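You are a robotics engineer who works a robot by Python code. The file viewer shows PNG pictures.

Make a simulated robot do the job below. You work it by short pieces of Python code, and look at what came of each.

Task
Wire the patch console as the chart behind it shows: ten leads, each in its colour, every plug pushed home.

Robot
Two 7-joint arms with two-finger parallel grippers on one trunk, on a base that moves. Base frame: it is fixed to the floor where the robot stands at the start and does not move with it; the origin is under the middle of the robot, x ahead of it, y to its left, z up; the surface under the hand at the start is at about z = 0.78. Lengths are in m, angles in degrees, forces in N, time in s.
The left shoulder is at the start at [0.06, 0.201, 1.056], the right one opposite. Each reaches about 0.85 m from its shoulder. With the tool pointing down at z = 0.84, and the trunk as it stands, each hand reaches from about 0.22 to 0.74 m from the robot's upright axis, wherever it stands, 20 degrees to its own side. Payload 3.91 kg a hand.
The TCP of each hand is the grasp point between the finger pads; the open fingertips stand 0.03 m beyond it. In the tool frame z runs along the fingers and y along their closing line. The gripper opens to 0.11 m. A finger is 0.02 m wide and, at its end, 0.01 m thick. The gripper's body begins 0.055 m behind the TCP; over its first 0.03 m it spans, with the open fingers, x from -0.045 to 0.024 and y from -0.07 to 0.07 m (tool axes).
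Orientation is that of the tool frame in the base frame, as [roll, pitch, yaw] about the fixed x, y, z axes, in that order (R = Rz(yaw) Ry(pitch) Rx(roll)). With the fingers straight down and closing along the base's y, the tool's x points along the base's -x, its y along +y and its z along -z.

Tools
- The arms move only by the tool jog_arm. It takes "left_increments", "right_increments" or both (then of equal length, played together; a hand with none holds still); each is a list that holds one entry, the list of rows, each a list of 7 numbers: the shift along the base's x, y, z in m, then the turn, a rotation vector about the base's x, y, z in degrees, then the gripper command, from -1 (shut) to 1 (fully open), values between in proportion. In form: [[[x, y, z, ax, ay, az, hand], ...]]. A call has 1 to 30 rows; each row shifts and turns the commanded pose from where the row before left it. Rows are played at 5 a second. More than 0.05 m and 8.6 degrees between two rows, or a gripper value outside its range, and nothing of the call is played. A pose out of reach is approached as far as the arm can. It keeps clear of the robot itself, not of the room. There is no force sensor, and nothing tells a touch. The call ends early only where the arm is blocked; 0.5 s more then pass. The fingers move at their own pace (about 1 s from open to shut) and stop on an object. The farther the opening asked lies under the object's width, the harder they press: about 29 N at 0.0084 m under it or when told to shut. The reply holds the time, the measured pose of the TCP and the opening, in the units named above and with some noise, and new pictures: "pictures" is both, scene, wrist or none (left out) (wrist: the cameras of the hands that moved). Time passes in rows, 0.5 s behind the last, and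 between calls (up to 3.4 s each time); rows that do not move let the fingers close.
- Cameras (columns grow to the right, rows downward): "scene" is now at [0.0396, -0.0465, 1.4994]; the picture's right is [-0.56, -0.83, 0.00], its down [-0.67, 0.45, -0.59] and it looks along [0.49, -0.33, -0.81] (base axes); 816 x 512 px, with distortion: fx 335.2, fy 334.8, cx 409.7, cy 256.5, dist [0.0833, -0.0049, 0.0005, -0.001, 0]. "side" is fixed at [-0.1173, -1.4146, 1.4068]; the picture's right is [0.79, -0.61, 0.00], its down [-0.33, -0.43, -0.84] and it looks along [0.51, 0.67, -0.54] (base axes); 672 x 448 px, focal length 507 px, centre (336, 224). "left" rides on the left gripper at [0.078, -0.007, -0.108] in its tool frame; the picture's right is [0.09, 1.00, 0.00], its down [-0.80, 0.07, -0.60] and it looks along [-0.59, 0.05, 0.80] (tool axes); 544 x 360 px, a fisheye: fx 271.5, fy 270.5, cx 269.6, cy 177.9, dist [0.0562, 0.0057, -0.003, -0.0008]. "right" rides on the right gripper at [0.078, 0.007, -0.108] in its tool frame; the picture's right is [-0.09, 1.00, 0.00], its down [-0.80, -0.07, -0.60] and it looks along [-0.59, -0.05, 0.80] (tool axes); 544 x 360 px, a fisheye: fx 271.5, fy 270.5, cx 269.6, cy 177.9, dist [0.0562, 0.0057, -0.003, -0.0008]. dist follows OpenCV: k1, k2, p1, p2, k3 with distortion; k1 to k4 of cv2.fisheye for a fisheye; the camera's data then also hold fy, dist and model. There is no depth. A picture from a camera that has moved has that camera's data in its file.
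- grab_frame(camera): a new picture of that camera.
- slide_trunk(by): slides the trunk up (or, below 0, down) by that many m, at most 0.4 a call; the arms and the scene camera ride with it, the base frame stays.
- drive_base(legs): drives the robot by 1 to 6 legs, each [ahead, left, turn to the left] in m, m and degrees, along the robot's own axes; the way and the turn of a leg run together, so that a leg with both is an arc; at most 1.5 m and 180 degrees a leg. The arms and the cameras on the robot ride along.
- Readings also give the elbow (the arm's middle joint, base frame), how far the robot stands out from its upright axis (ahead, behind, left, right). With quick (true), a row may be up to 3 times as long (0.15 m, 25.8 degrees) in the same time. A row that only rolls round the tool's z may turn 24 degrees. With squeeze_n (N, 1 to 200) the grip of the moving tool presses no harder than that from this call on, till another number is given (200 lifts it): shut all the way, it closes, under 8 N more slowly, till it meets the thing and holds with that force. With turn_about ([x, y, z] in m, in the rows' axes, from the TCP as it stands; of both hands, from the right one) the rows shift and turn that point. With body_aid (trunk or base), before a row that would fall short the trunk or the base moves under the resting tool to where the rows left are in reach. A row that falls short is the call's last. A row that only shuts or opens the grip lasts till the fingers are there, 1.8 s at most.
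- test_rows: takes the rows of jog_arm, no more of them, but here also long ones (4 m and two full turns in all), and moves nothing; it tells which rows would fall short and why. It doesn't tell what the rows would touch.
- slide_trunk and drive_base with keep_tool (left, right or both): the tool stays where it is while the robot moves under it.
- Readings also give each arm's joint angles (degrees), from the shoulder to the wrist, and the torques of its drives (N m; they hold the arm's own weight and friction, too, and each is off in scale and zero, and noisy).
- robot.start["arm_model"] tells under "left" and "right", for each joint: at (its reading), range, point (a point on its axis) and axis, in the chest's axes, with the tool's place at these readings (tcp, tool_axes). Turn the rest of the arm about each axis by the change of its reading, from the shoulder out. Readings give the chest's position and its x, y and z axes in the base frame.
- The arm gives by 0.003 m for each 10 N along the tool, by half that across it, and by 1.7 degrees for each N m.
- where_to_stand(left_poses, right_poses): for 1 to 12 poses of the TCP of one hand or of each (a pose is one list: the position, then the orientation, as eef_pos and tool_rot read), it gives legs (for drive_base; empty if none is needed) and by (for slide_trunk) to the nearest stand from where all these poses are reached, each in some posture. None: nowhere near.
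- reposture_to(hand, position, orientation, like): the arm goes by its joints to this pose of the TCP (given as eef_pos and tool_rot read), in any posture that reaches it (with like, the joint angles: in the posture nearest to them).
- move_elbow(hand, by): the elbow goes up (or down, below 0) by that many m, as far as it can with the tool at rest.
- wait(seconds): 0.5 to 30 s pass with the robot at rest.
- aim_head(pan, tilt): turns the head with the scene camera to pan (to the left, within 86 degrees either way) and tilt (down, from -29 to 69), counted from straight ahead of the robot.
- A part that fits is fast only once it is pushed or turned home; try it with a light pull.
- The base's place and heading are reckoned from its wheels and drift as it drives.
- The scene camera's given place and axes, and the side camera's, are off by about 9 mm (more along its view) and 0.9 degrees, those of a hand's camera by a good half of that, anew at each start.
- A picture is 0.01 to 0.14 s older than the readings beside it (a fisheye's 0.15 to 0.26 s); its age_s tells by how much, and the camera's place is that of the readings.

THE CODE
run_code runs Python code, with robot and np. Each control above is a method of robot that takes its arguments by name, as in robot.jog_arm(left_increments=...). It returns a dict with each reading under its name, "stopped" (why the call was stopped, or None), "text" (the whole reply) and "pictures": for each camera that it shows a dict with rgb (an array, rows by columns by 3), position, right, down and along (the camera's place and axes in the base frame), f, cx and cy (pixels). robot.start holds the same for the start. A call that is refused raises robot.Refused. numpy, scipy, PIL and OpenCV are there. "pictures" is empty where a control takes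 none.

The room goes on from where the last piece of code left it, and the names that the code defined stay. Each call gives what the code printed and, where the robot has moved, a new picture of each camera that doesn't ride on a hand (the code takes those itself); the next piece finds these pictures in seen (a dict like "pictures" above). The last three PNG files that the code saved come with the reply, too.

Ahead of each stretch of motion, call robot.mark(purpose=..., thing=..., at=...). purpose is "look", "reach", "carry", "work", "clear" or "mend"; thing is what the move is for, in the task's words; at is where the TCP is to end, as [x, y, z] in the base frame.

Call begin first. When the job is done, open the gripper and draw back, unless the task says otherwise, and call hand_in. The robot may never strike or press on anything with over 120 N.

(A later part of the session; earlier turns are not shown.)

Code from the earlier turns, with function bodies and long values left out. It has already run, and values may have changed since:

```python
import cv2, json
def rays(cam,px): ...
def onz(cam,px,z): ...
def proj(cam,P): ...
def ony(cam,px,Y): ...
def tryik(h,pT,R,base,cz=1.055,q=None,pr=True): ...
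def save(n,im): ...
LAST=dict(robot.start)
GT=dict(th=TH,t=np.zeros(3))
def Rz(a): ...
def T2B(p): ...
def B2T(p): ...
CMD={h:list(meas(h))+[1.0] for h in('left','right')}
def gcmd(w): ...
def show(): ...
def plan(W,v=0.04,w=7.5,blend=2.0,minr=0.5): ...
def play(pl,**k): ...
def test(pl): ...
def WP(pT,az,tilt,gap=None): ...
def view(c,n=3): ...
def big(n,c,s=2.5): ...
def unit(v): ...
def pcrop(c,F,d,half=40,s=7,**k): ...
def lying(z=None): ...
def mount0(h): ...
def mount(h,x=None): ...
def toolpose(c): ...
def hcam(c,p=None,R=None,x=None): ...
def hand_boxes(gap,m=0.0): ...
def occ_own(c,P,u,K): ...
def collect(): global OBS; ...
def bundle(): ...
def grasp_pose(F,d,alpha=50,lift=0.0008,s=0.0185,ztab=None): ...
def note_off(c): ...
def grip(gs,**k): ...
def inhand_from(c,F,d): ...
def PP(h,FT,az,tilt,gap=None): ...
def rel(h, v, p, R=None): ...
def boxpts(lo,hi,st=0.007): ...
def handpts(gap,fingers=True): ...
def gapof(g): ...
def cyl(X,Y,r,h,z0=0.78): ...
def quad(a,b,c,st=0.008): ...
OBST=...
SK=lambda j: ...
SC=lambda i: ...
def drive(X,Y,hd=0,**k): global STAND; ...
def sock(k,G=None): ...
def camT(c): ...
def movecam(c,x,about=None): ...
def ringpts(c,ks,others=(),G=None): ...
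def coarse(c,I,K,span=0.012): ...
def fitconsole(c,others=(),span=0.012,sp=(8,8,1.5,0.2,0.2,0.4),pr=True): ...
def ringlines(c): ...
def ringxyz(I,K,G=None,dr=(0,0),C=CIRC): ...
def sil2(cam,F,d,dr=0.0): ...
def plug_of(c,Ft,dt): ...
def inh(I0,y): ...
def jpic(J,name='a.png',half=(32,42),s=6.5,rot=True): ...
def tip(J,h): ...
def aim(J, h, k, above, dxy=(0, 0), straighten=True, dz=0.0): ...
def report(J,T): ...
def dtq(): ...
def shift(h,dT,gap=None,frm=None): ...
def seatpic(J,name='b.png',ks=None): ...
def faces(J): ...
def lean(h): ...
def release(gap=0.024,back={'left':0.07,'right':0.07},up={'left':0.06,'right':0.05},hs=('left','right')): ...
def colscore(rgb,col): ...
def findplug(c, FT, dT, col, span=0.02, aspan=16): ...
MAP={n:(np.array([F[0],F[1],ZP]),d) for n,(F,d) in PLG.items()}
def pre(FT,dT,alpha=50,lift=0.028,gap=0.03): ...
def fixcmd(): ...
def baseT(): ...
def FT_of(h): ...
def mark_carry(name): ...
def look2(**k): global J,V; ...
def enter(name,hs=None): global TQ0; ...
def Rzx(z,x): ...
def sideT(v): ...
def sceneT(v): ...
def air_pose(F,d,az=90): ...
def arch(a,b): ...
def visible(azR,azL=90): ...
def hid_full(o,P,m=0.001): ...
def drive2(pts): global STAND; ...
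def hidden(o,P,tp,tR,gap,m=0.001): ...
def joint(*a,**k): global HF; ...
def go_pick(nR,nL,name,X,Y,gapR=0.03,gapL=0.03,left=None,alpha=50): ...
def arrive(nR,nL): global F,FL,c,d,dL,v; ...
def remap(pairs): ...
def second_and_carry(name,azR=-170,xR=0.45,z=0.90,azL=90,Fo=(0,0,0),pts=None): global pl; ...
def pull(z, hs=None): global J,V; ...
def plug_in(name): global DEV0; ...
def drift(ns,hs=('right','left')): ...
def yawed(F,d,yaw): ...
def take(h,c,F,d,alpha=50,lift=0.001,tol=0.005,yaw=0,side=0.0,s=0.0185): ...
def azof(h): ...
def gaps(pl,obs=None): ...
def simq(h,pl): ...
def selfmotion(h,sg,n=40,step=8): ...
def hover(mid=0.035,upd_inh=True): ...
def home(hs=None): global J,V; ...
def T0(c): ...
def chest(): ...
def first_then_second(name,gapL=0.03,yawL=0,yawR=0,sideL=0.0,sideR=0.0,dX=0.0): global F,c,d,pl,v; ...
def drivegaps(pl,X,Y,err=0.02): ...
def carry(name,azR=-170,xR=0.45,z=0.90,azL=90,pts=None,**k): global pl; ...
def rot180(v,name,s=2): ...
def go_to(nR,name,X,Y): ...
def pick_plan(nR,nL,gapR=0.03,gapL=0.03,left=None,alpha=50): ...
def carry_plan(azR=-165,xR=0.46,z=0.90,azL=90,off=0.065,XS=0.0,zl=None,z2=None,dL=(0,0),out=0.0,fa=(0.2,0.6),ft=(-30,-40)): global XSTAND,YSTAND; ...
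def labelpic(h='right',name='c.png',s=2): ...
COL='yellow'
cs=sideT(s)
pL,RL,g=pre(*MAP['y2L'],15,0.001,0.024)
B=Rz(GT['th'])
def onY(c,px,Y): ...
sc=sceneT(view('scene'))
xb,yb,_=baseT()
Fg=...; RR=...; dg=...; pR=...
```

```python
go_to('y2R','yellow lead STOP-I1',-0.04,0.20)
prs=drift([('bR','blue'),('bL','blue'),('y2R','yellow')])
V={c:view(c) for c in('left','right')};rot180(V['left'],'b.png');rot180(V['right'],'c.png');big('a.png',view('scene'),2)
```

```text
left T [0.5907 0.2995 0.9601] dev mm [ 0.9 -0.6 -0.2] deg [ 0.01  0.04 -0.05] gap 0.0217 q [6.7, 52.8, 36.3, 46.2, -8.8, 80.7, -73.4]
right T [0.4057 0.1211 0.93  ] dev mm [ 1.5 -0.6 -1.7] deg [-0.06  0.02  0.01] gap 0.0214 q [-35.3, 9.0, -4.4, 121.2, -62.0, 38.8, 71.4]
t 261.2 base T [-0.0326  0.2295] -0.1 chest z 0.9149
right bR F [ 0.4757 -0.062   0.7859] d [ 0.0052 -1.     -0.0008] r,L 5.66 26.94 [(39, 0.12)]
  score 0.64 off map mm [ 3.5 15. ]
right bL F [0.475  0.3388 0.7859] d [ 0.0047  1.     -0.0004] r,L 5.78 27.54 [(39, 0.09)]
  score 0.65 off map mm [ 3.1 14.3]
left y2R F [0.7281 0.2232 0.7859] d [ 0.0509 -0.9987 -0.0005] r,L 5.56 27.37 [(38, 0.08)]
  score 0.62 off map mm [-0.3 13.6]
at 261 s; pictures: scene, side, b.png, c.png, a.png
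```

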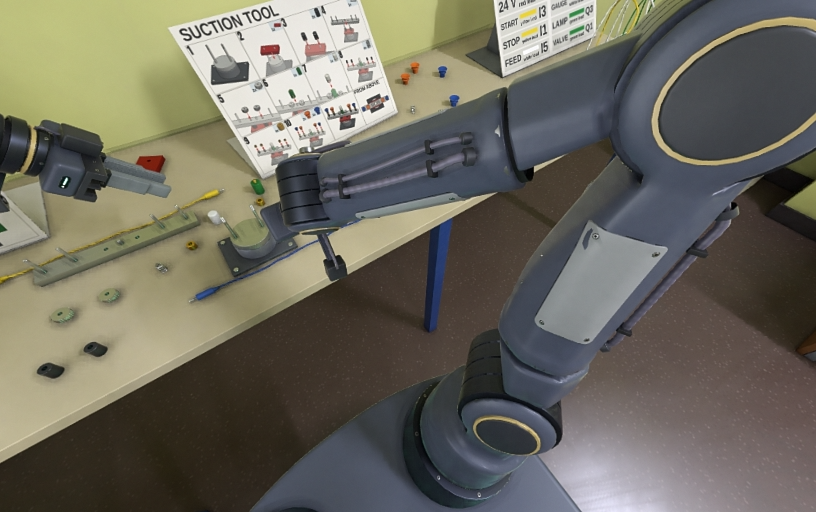

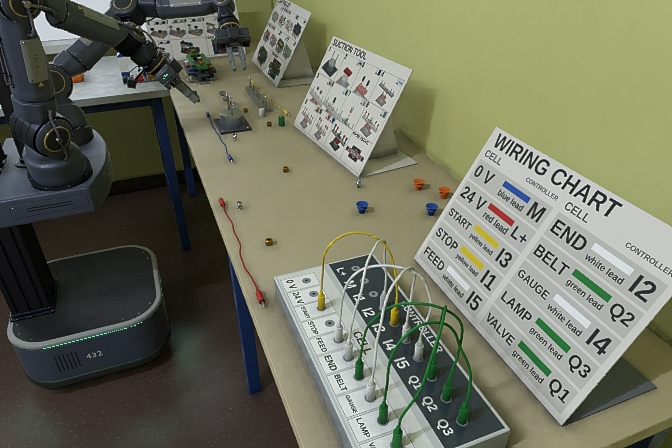

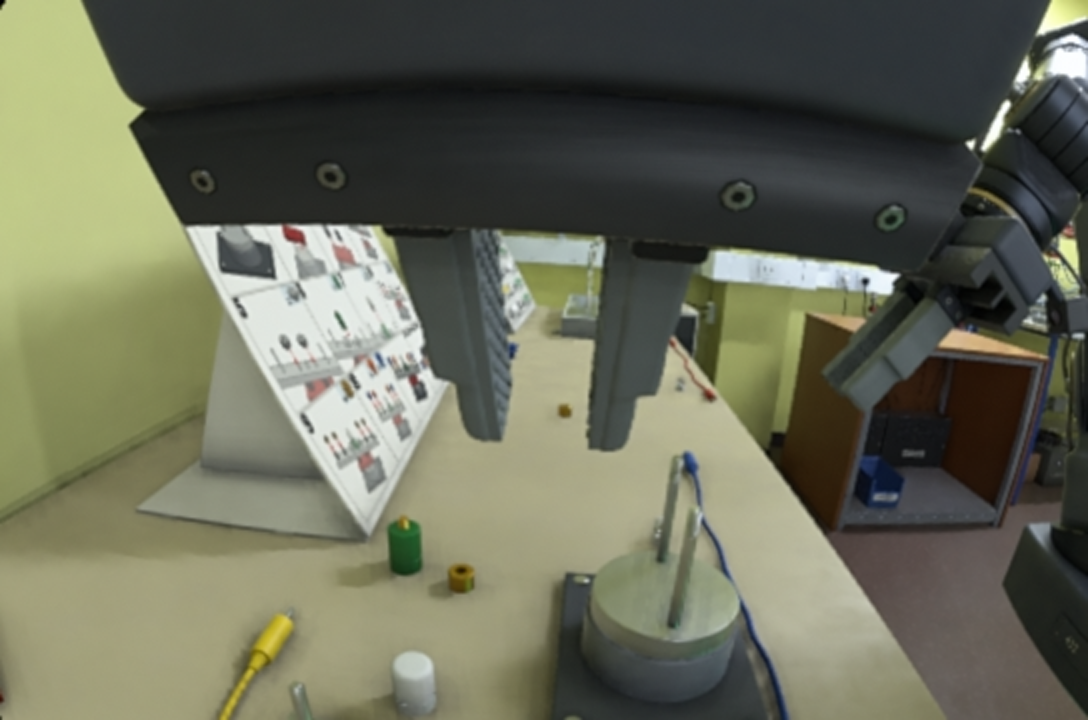

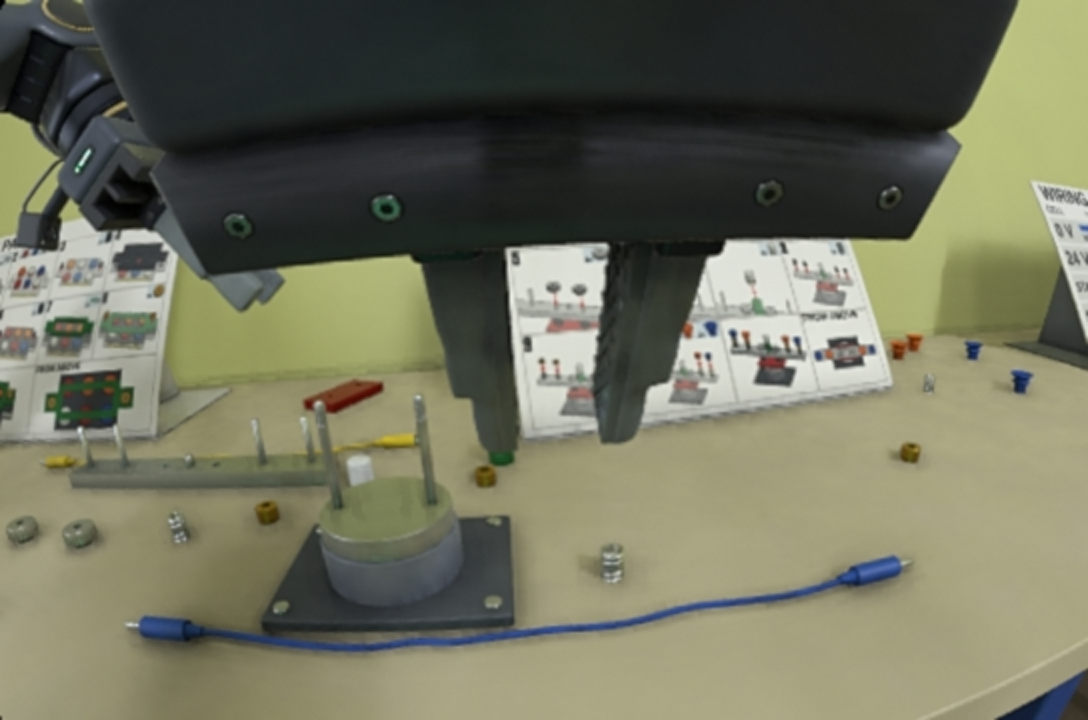

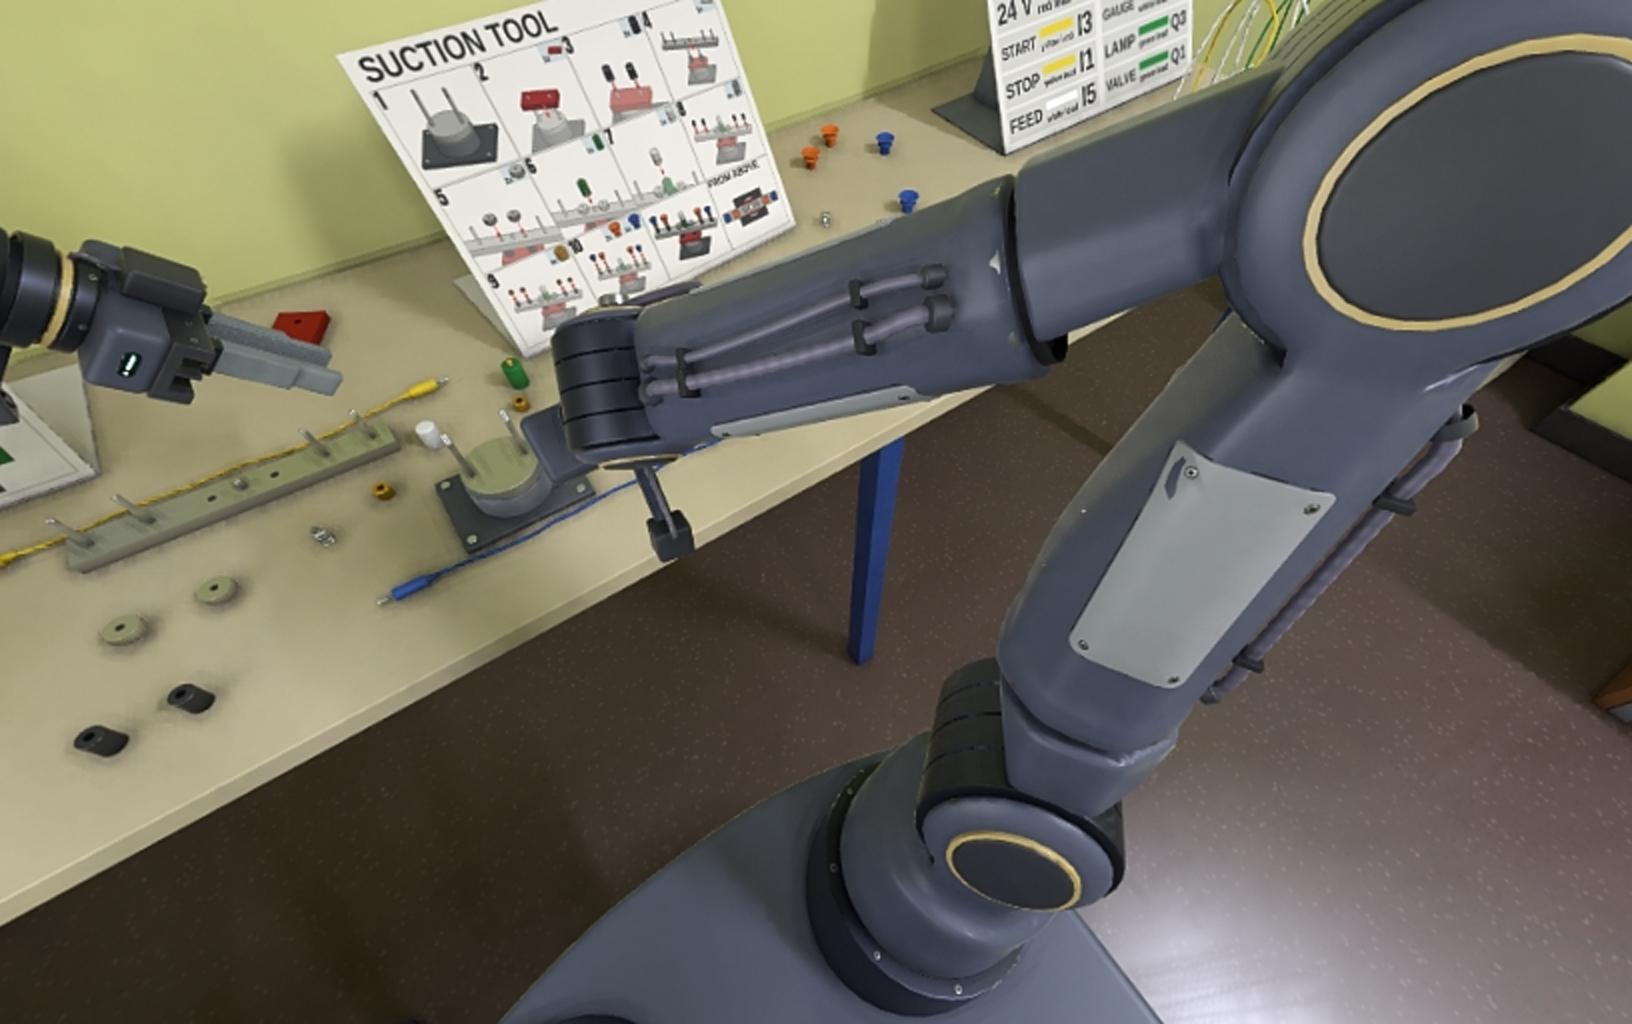

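```python
remap(prs);show()
def obspic(cam,name,keys=None,s=2,flip=False):
    v=view(cam);cc=sceneT(v) if cam=='scene' else camT(hcam(v));im=cv2.resize(v['rgb'],None,fx=s,fy=s,interpolation=cv2.INTER_CUBIC)
    for k,P in OBST.items():
        if (keys and k not in keys) or k in('wall','console','wiring'): continue
        P=P[::max(1,len(P)//60)];P=P[(P-cc['position'])@cc['along']>0.03]
        if len(P):
            for u in proj(cc,P): cv2.circle(im,(int((u[0]+.5)*s),int((u[1]+.5)*s)),1,(255,0,255),-1)
    save(name,np.ascontiguousarray(im[::-1,::-1]) if flip else im)
obspic('right','b.png',flip=True);obspic('left','c.png',flip=True)
def hd_(): return LAST['robot x, y, heading'][2]-np.degrees(GT['th'])
def back_to_now(pT,az,tilt,gap,X,Y,hd):
    xb,yb,_=baseT();dh=hd_()-hd;q=Rz(np.radians(dh))@(np.array(pT)-[X,Y,0])+[xb,yb,0];return WP(q,az+dh,tilt,gap)
ST=(0.125,0.29,14)
W={'right':[back_to_now([0.66,0.25,0.965],-100,10,0.034,*ST)],'left':[back_to_now([0.68,0.60,0.95],94,5,0.024,*ST)]}
pl=plan(W,blend=3);test(pl);gaps(pl);print(simq('right',pl)[::3]);print(simq('left',pl)[::3])
def arcgaps(pl,X,Y,hd,err=0.02):
    xb,yb,_=baseT();h0=hd_();P={h:(pl[1][h][-1] if h in pl[1] else CMD[h]) for h in('left','right')};B=Rz(GT['th']);b0=T2B([xb,yb,0])
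    def at(x,y,a):
        Q=Rz(np.radians(a-h0));return {h:(Q@(P[h][0]-b0)+T2B([x,y,0]),Q@P[h][1],P[h][2]) for h in P}
    L=[at(xb+(X-xb)*t,yb+(Y-yb)*t,h0+(hd-h0)*t) for t in np.linspace(0,1,30)];print('way',end=' ');gaps((None,{h:[l[h] for l in L] for h in P}))
    L=[at(X+a,Y+b,hd) for a in(-err,0,err) for b in(-err,0,err)];print('landing',end=' ');gaps((None,{h:[l[h] for l in L] for h in P}))
arcgaps(pl,*ST)
```

```text
left T [0.5886 0.2852 0.9601] dev mm [ 0.9 -0.6 -0.2] deg [ 0.01  0.04 -0.05] gap 0.0217 q [6.7, 52.8, 36.3, 46.2, -8.8, 80.7, -73.4]
right T [0.4036 0.1068 0.93  ] dev mm [ 1.5 -0.6 -1.7] deg [-0.06  0.02  0.01] gap 0.0214 q [-35.3, 9.0, -4.4, 121.2, -62.0, 38.8, 71.4]
t 261.2 base T [-0.0347  0.2153] -0.1 chest z 0.9149
14 rows: every row is in reach
{'hands': (0.1637, 0)}
[[-34.   9.  -4. 121. -60.  38.  68.]
 [-27.  11.  -2. 111. -39.  43.  30.]
 [-19.  17.   1.  97. -27.  59.  -4.]
 [-16.  25.   3.  82. -25.  77. -27.]
 [-15.  33.   4.  70. -28.  91. -43.]]
[[  6.  53.  36.  46.  -9.  81. -73.]
 [  3.  52.  32.  43. -15.  87. -74.]
 [ -1.  52.  27.  40. -23.  92. -77.]
 [ -4.  51.  22.  41. -31.  95. -80.]
 [ -6.  51.  19.  42. -38.  96. -82.]]
way {'hands': (0.1739, 0)}
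landing {'hands': (0.1739, 0)}
at 261 s; pictures: scene, side, b.png, c.png
```

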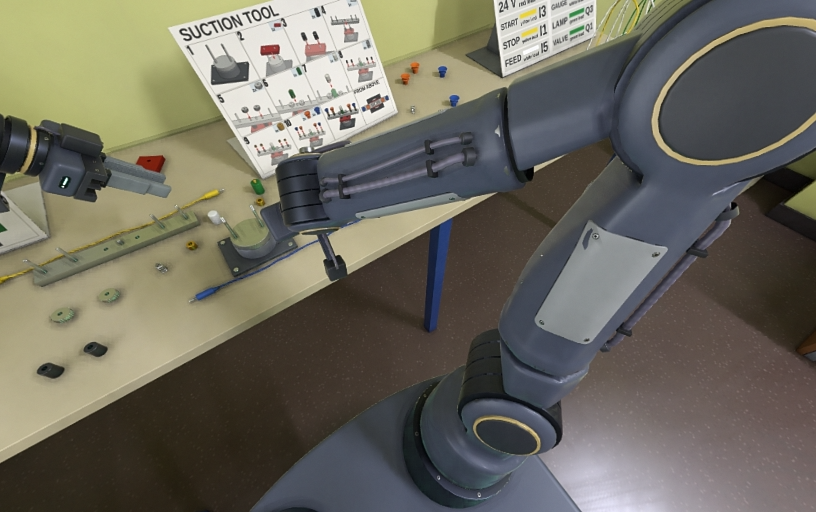

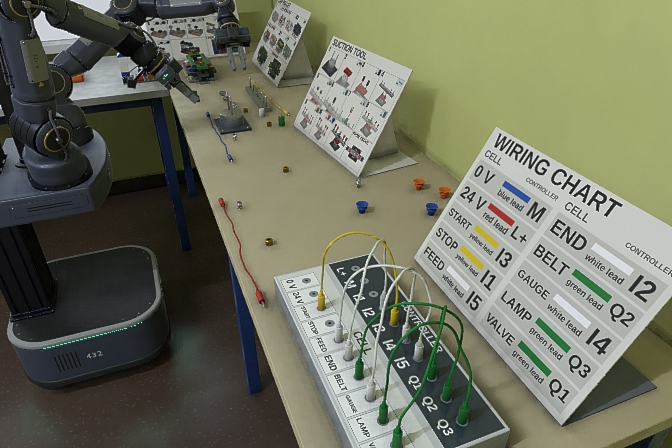

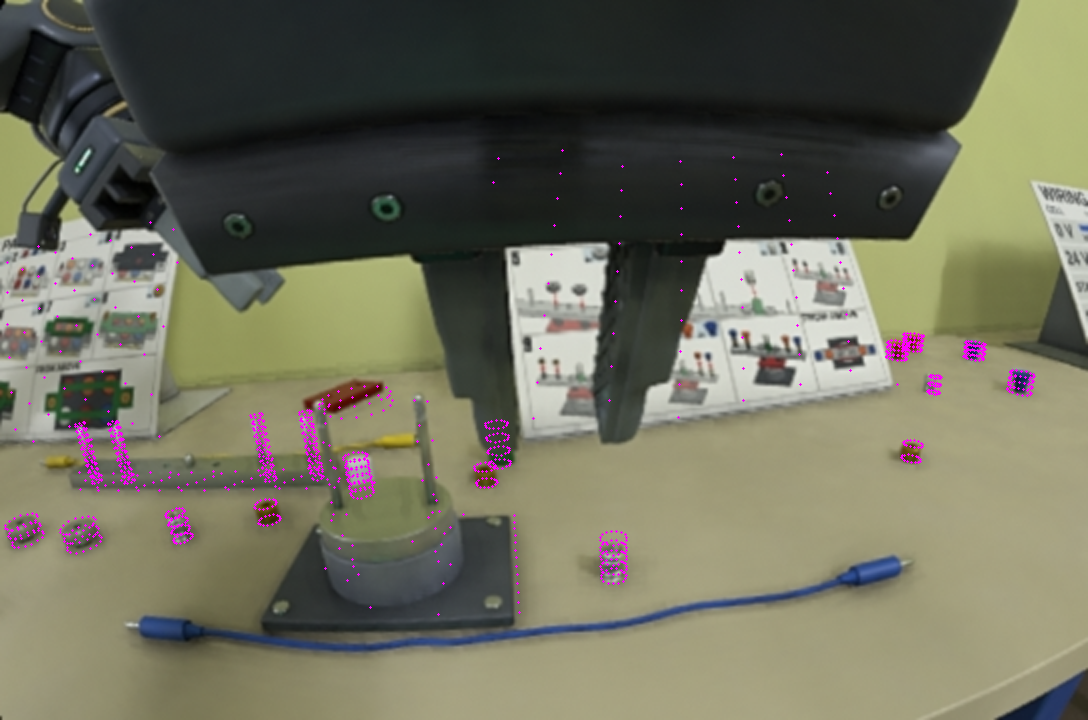

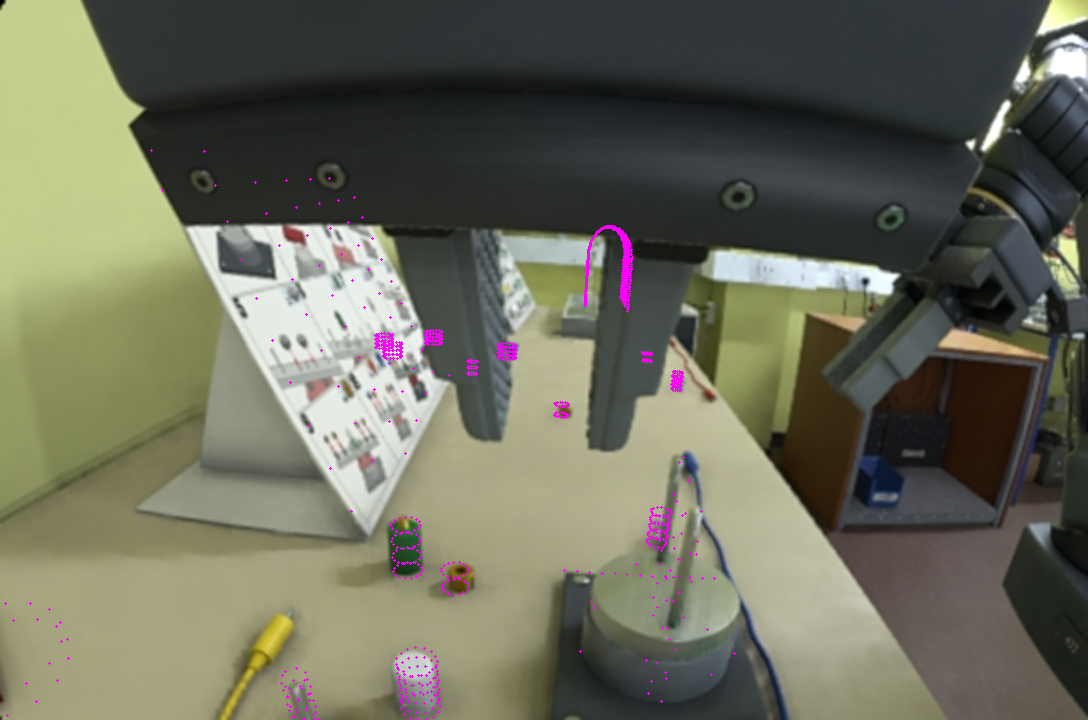

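```python
play(pl);r=drive(*ST);fixcmd();show();print(r['text'][:300])
prs=drift([('y2R','yellow'),('y2L','yellow'),('bL','blue')])
V={c:view(c) for c in('left','right')};big('b.png',V['left'],2);big('c.png',V['right'],2)
```

```text
left T [0.6846 0.5981 0.9486] dev mm [ 1.  -0.2 -0.6] deg [0.04 0.06 0.02] gap 0.0234 q [-6.8, 50.0, 18.1, 43.3, -37.7, 95.3, -81.9]
right T [0.6627 0.2498 0.9648] dev mm [ 1.3 -0.  -0.6] deg [ 0.04  0.12 -0.01] gap 0.0338 q [-15.2, 32.8, 4.3, 69.9, -28.3, 91.5, -43.4]
t 266.2 base T [0.1209 0.2897] 13.9 chest z 0.914
time: 266.2
left_eef_pos: [0.8264, 0.3871, 0.9486]
left_tool_rot: [-180.0, -5.0, 77.0]
left_finger_gap: 0.0234
left_joint angles: [-6.8, 50.0, 18.1, 43.3, -37.7, 95.3, -81.9]
left_joint torques: [-6.51, -19.14, 2.91, -5.95, -0.28, 0.05, 0.03]
left_elbow: [0.5301, 0.4853, 1.1294]
right_eef_pos: [0.70
right y2R F [0.7288 0.211  0.7859] d [ 0.058  -0.9983  0.0002] r,L 5.55 27.96 [(39, 0.16)]
  score 0.81 off map mm [0.4 1.4]
right bL F [0.476  0.3253 0.7859] d [0.0008 1.     0.0002] r,L 5.72 27.03 [(38, 0.1)]
  score 0.75 off map mm [4.1 0.8]
left y2L F [0.7036 0.6086 0.7859] d [-0.067   0.9978  0.0003] r,L 5.54 27.64 [(39, 0.21)]
  score 0.79 off map mm [ 4.7 -4. ]
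at 266 s; pictures: scene, side, b.png, c.png
```

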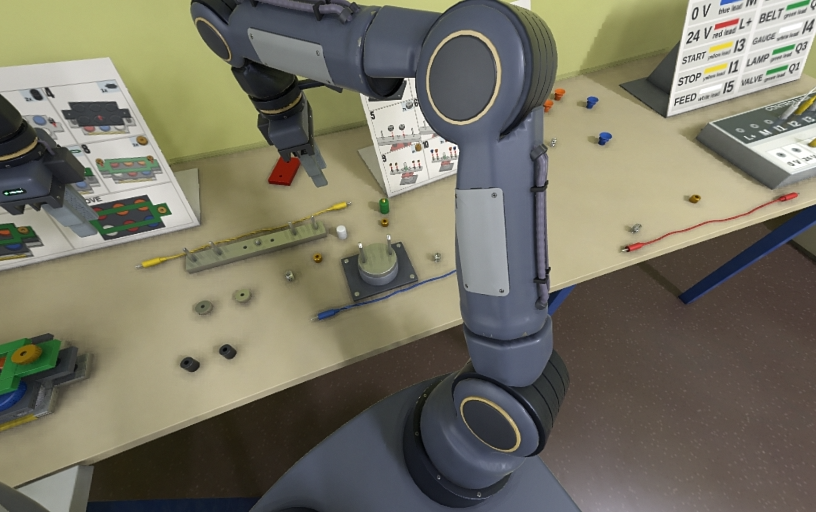

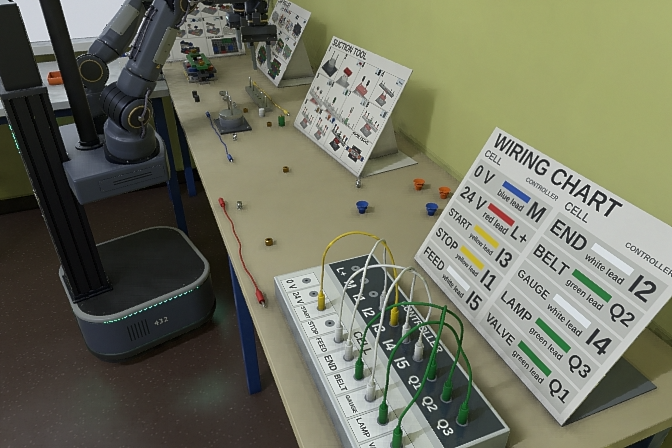

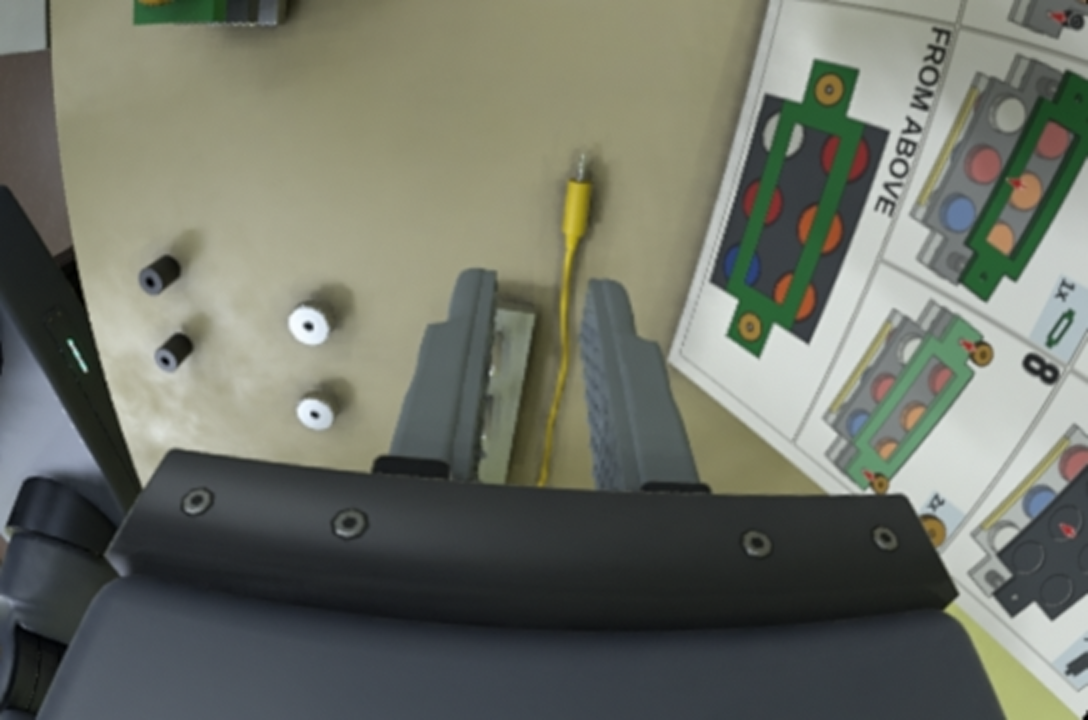

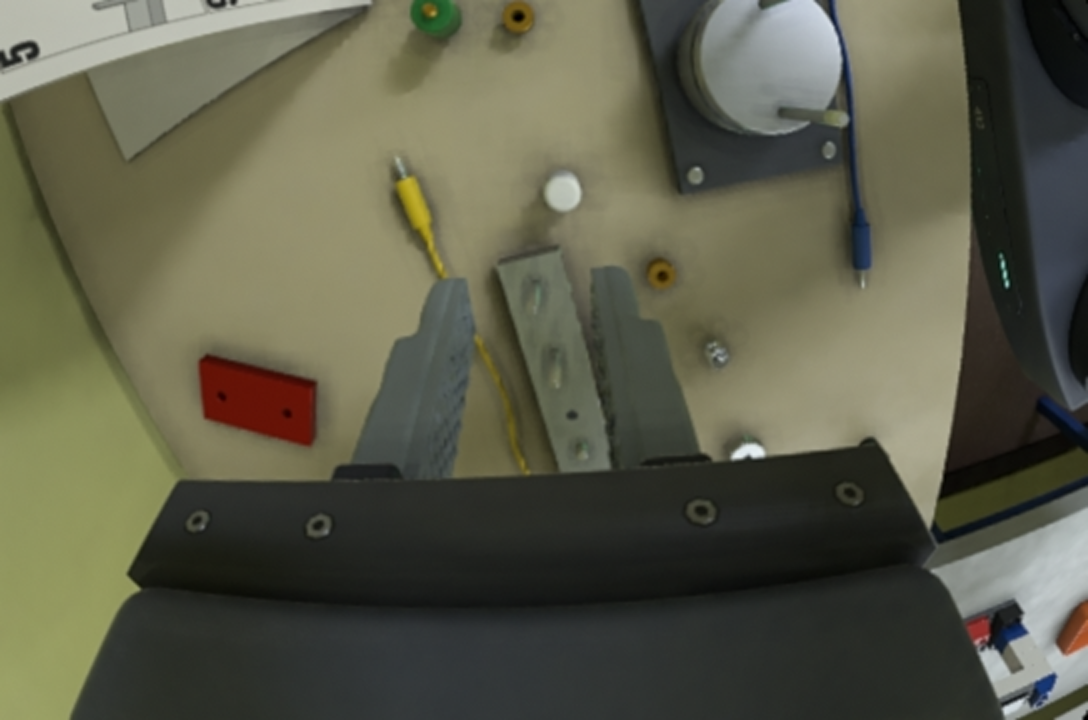

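```python
MAP['y2R']=(B2T(prs[0][0]),unit([0.058,-0.9983,0]));MAP['y2L']=(B2T(prs[2][0]),unit([-0.067,0.9978,0]))
cl=camT(hcam(V['left']));cr=camT(hcam(V['right']));sv_=view('scene');sc=sceneT(sv_)
h2=lambda p:((p[0]+.5)/2-.5,(p[1]+.5)/2-.5)
for p in((200,360),(317,381),(312,445),(204,416)): print('red',np.round(onz(cr,h2(p),0.792)[0],3))
for p in((497,266),(560,248)): print('bar R end',np.round(onz(cr,h2(p),0.796)[0],3))
for p in((535,283),(556,352)): print('post foot',np.round(onz(cr,h2(p),0.796)[0],3))
for p in((535,312),(500,305)): print('bar L end',np.round(onz(cl,h2(p),0.796)[0],3))
for p in((668,358),(768,0)): print('chart2',np.round(onz(cl,h2(p),0.783)[0],3))
for p in((135,22),(283,22)): print('pallet',[np.round(onz(cl,h2(p),z)[0],3).tolist() for z in(0.785,0.82,0.85)])
for p in((88,378),(92,355),(52,418),(0,432),(55,335),(0,342)): print('pallet scene',[np.round(onz(sc,p,z)[0],3).tolist() for z in(0.785,0.83)])
obspic('left','b.png');obspic('right','c.png');save('a.png',cv2.resize(sv_['rgb'][180:470,0:420],None,fx=3,fy=3,interpolation=cv2.INTER_CUBIC))
```

```text
red [0.91  0.277 0.792]
red [0.829 0.314 0.792]
red [0.857 0.36  0.792]
red [0.933 0.318 0.792]
bar R end [0.692 0.271 0.796]
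bar R end [0.656 0.27  0.796]
post foot [0.674 0.286 0.796]
post foot [0.674 0.33  0.796]
bar L end [0.692 0.537 0.796]
bar L end [0.673 0.538 0.796]
chart2 [0.777 0.512 0.783]
chart2 [0.778 0.718 0.783]
pallet [[0.457, 0.674, 0.785], [0.485, 0.673, 0.82], [0.508, 0.672, 0.85]]
pallet [[0.547, 0.672, 0.785], [0.563, 0.671, 0.82], [0.577, 0.67, 0.85]]
pallet scene [[0.504, 0.667, 0.785], [0.478, 0.635, 0.83]]
pallet scene [[0.543, 0.668, 0.785], [0.513, 0.635, 0.83]]
pallet scene [[0.459, 0.702, 0.785], [0.437, 0.667, 0.83]]
pallet scene [[0.466, 0.759, 0.785], [0.442, 0.719, 0.83]]
pallet scene [[0.602, 0.724, 0.785], [0.568, 0.687, 0.83]]
pallet scene [[0.619, 0.795, 0.785], [0.583, 0.753, 0.83]]
at 266 s; pictures: b.png, c.png, a.png
```

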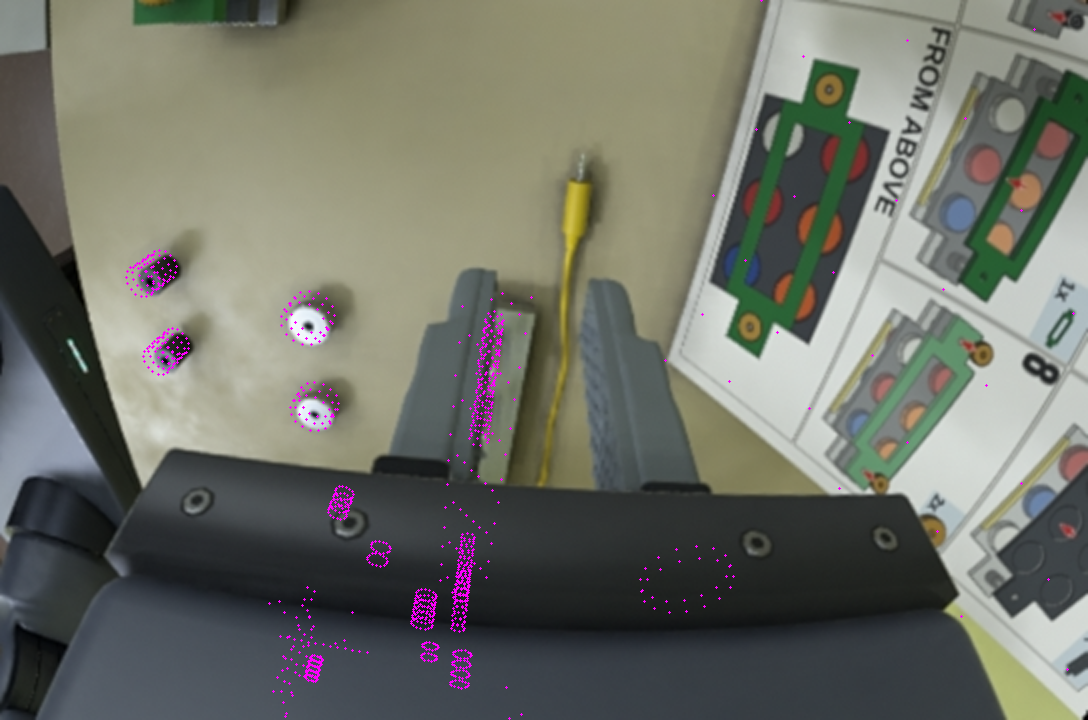

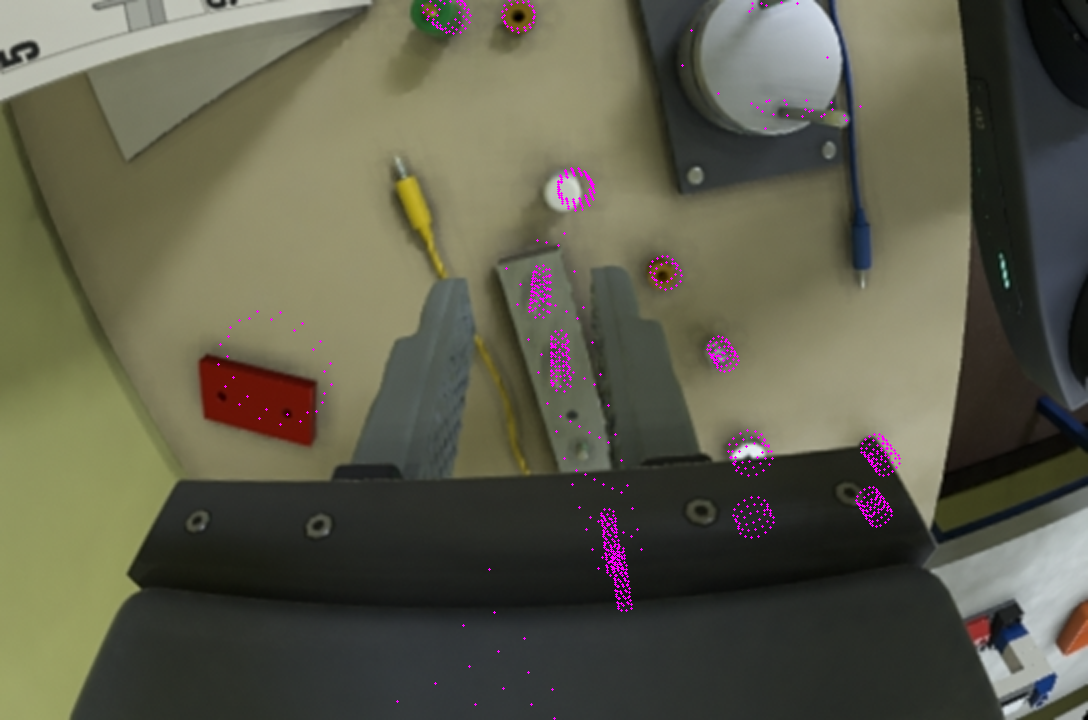

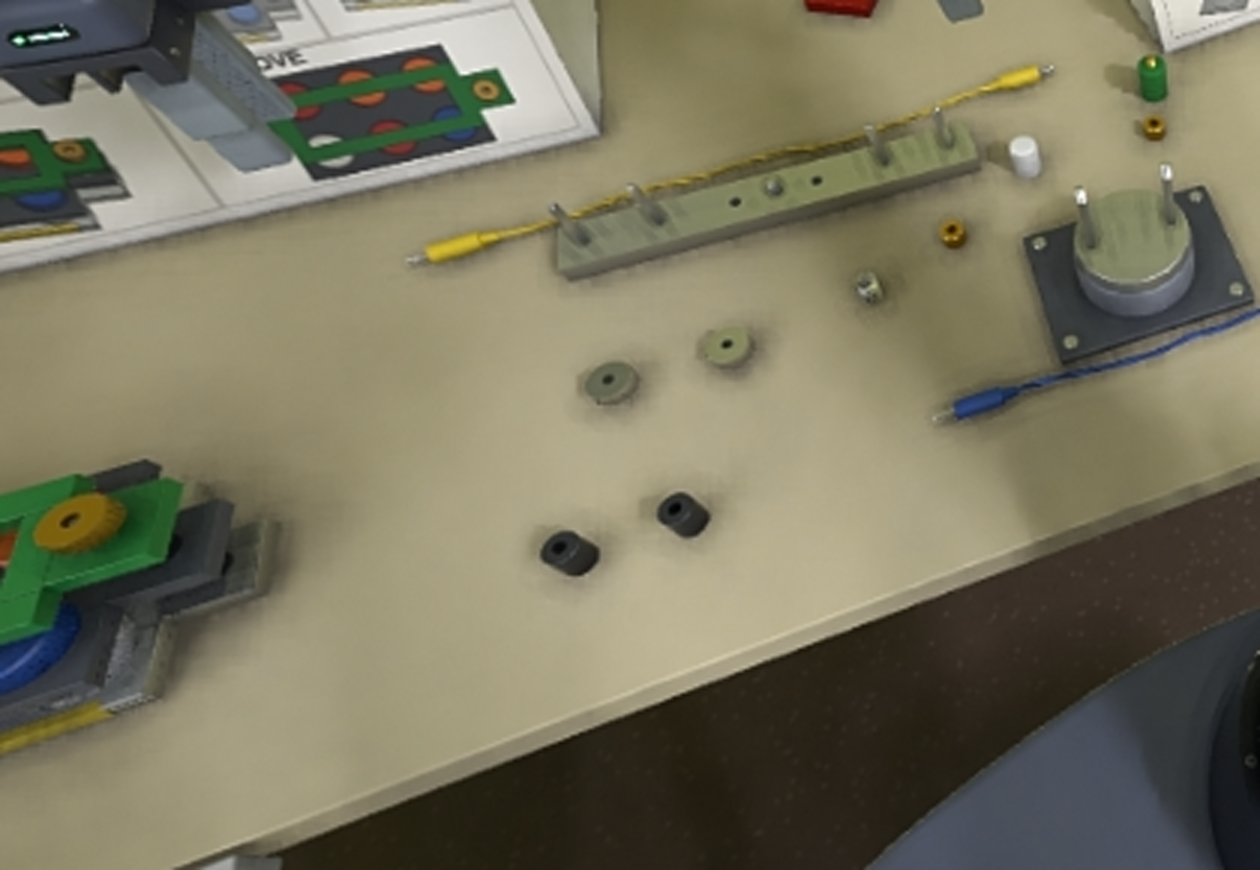

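```python
for k in('post0','post1','post2','post3','bar','whitepart','greenpart'): OBST[k]=OBST[k]+[0.003,0,0]
OBST['redpart']=np.array([(1-a)*((1-b)*np.array([0.91,0.277])+b*np.array([0.829,0.314]))+a*((1-b)*np.array([0.933,0.318])+b*np.array([0.857,0.36])) for a in np.linspace(0,1,8) for b in np.linspace(0,1,12)]);OBST['redpart']=np.c_[OBST['redpart'],np.full(96,0.798)]
OBST['pallet']=np.vstack([boxpts(np.array([0.49,0.665,0.78]),np.array([0.555,0.75,0.86])),boxpts(np.array([0.45,0.70,0.78]),np.array([0.61,0.85,0.86]))])
YR,AR=-21,46
Fg,dg=yawed(*MAP['y2R'],YR);azg=np.degrees(np.arctan2(dg[1],dg[0]))
W={'right':[WP([0.722,0.245,0.90],azg,36),pre(Fg,dg,AR,gap=0.034)],'left':[WP([0.70,0.588,0.89],94,13),pre(*MAP['y2L'],15,gap=0.024)]}
pl=plan(W,v=0.03,blend=2.5);test(pl);gaps(pl);print(simq('right',pl)[::2]);print(simq('left',pl)[-1])
gaps((None,{'right':[pre(Fg,dg,AR,0.001,0.034)],'left':[pre(*MAP['y2L'],15,0.001,0.024)]}))
```

```text
9 rows: every row is in reach
{'hands': (0.0567, 8), 'r:post0': (0.0306, 8), 'r:post1': (0.0099, 8), 'r:bar': (0.03, 8)}
[[-15.  35.   4.  68. -29.  93. -43.]
 [-17.  44.   1.  60. -34.  99. -42.]
 [-17.  57.  -4.  47. -39. 107. -43.]
 [-17.  67.  -7.  41. -42. 110. -43.]
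 [-16.  71.  -8.  38. -43. 111. -44.]]
[ -8.  59.  13.  50. -46.  83. -74.]
{'hands': (0.0567, 0), 'r:post0': (0.0133, 0), 'r:post1': (0.0085, 0), 'r:bar': (0.0123, 0), 'r:redpart': (0.0298, 0), 'l:post3': (0.0158, 0), 'l:chart2': (0.031, 0)}
at 266 s; pictures: scene, side
```

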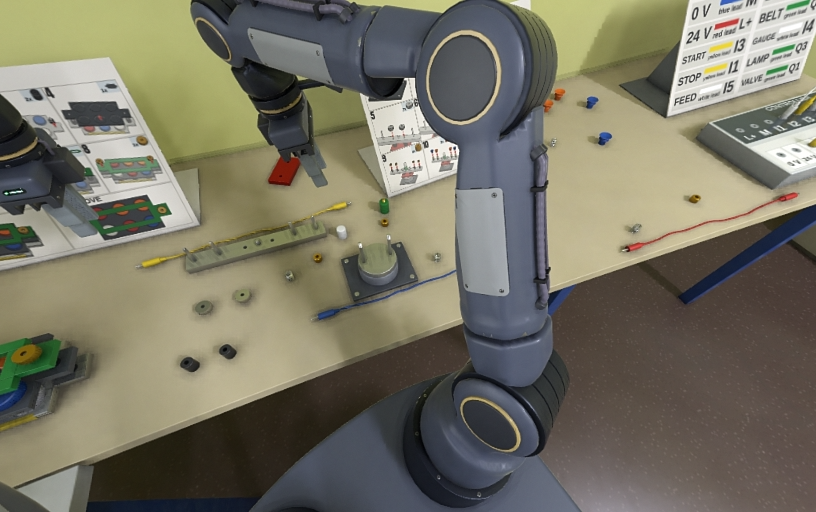

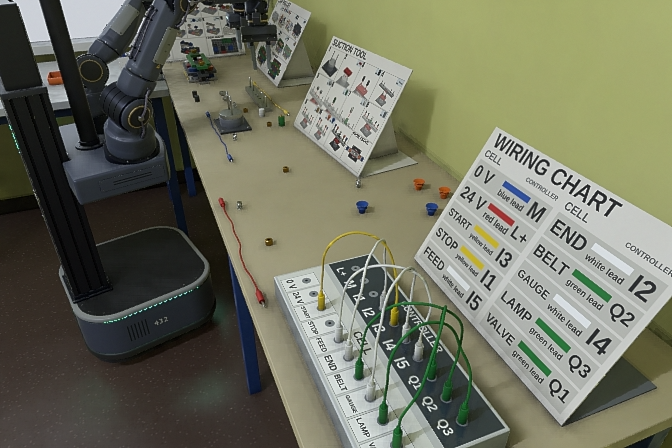

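```python
play(pl);show()
vr=view('right');cR=hcam(vr);FR,dR,_=findplug(cR,*MAP['y2R'],COL);vl=view('left');cL=hcam(vl);FL,dL,_=findplug(cL,*MAP['y2L'],COL)
save('a.png',np.hstack([pcrop(cR,FR,dR,(50,55),6),pcrop(cL,FL,dL,(50,55),6)]));big('b.png',vl,2);big('c.png',vr,2)
Fg,dg=yawed(FR,dR,YR)
pl=plan({'right':[rel('right',cR,*grasp_pose(Fg,dg,AR,0.001))+(None,)],'left':[rel('left',cL,*grasp_pose(FL,dL,15,0.001,0.0165))+(None,)]},v=0.012,blend=2);test(pl);gaps(pl)
```

```text
left T [0.704  0.5922 0.837 ] dev mm [-0.8  0.   0. ] deg [-0.1  -0.01  0.16] gap 0.0234 q [-8.3, 58.0, 12.2, 51.2, -44.8, 82.6, -74.2]
right T [0.7321 0.2409 0.8339] dev mm [ 0.3 -1.1  0. ] deg [-0.03  0.23 -0.04] gap 0.0338 q [-16.5, 70.4, -8.0, 38.8, -42.9, 111.0, -43.5]
t 268.5 base T [0.1208 0.2896] 13.8 chest z 0.9141
F [0.7278 0.2092 0.7859] d [ 0.0604 -0.9982 -0.0004] r,L 5.93 27.56 [(37, 0.14)]
  score 0.86 off map mm [-1.  -1.8]
F [0.7034 0.6075 0.7859] d [-0.0591  0.9983 -0.0005] r,L 6.00 27.67 [(38, 0.19)]
  score 0.85 off map mm [-0.2 -1.1]
5 rows: every row is in reach
{'hands': (0.0567, 0), 'r:post0': (0.0125, 4), 'r:post1': (0.0077, 4), 'r:bar': (0.0121, 4), 'l:post3': (0.0163, 4), 'l:chart2': (0.0311, 4), 'r:redpart': (0.0306, 4)}
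at 268 s; pictures: scene, side, a.png, b.png, c.png
```

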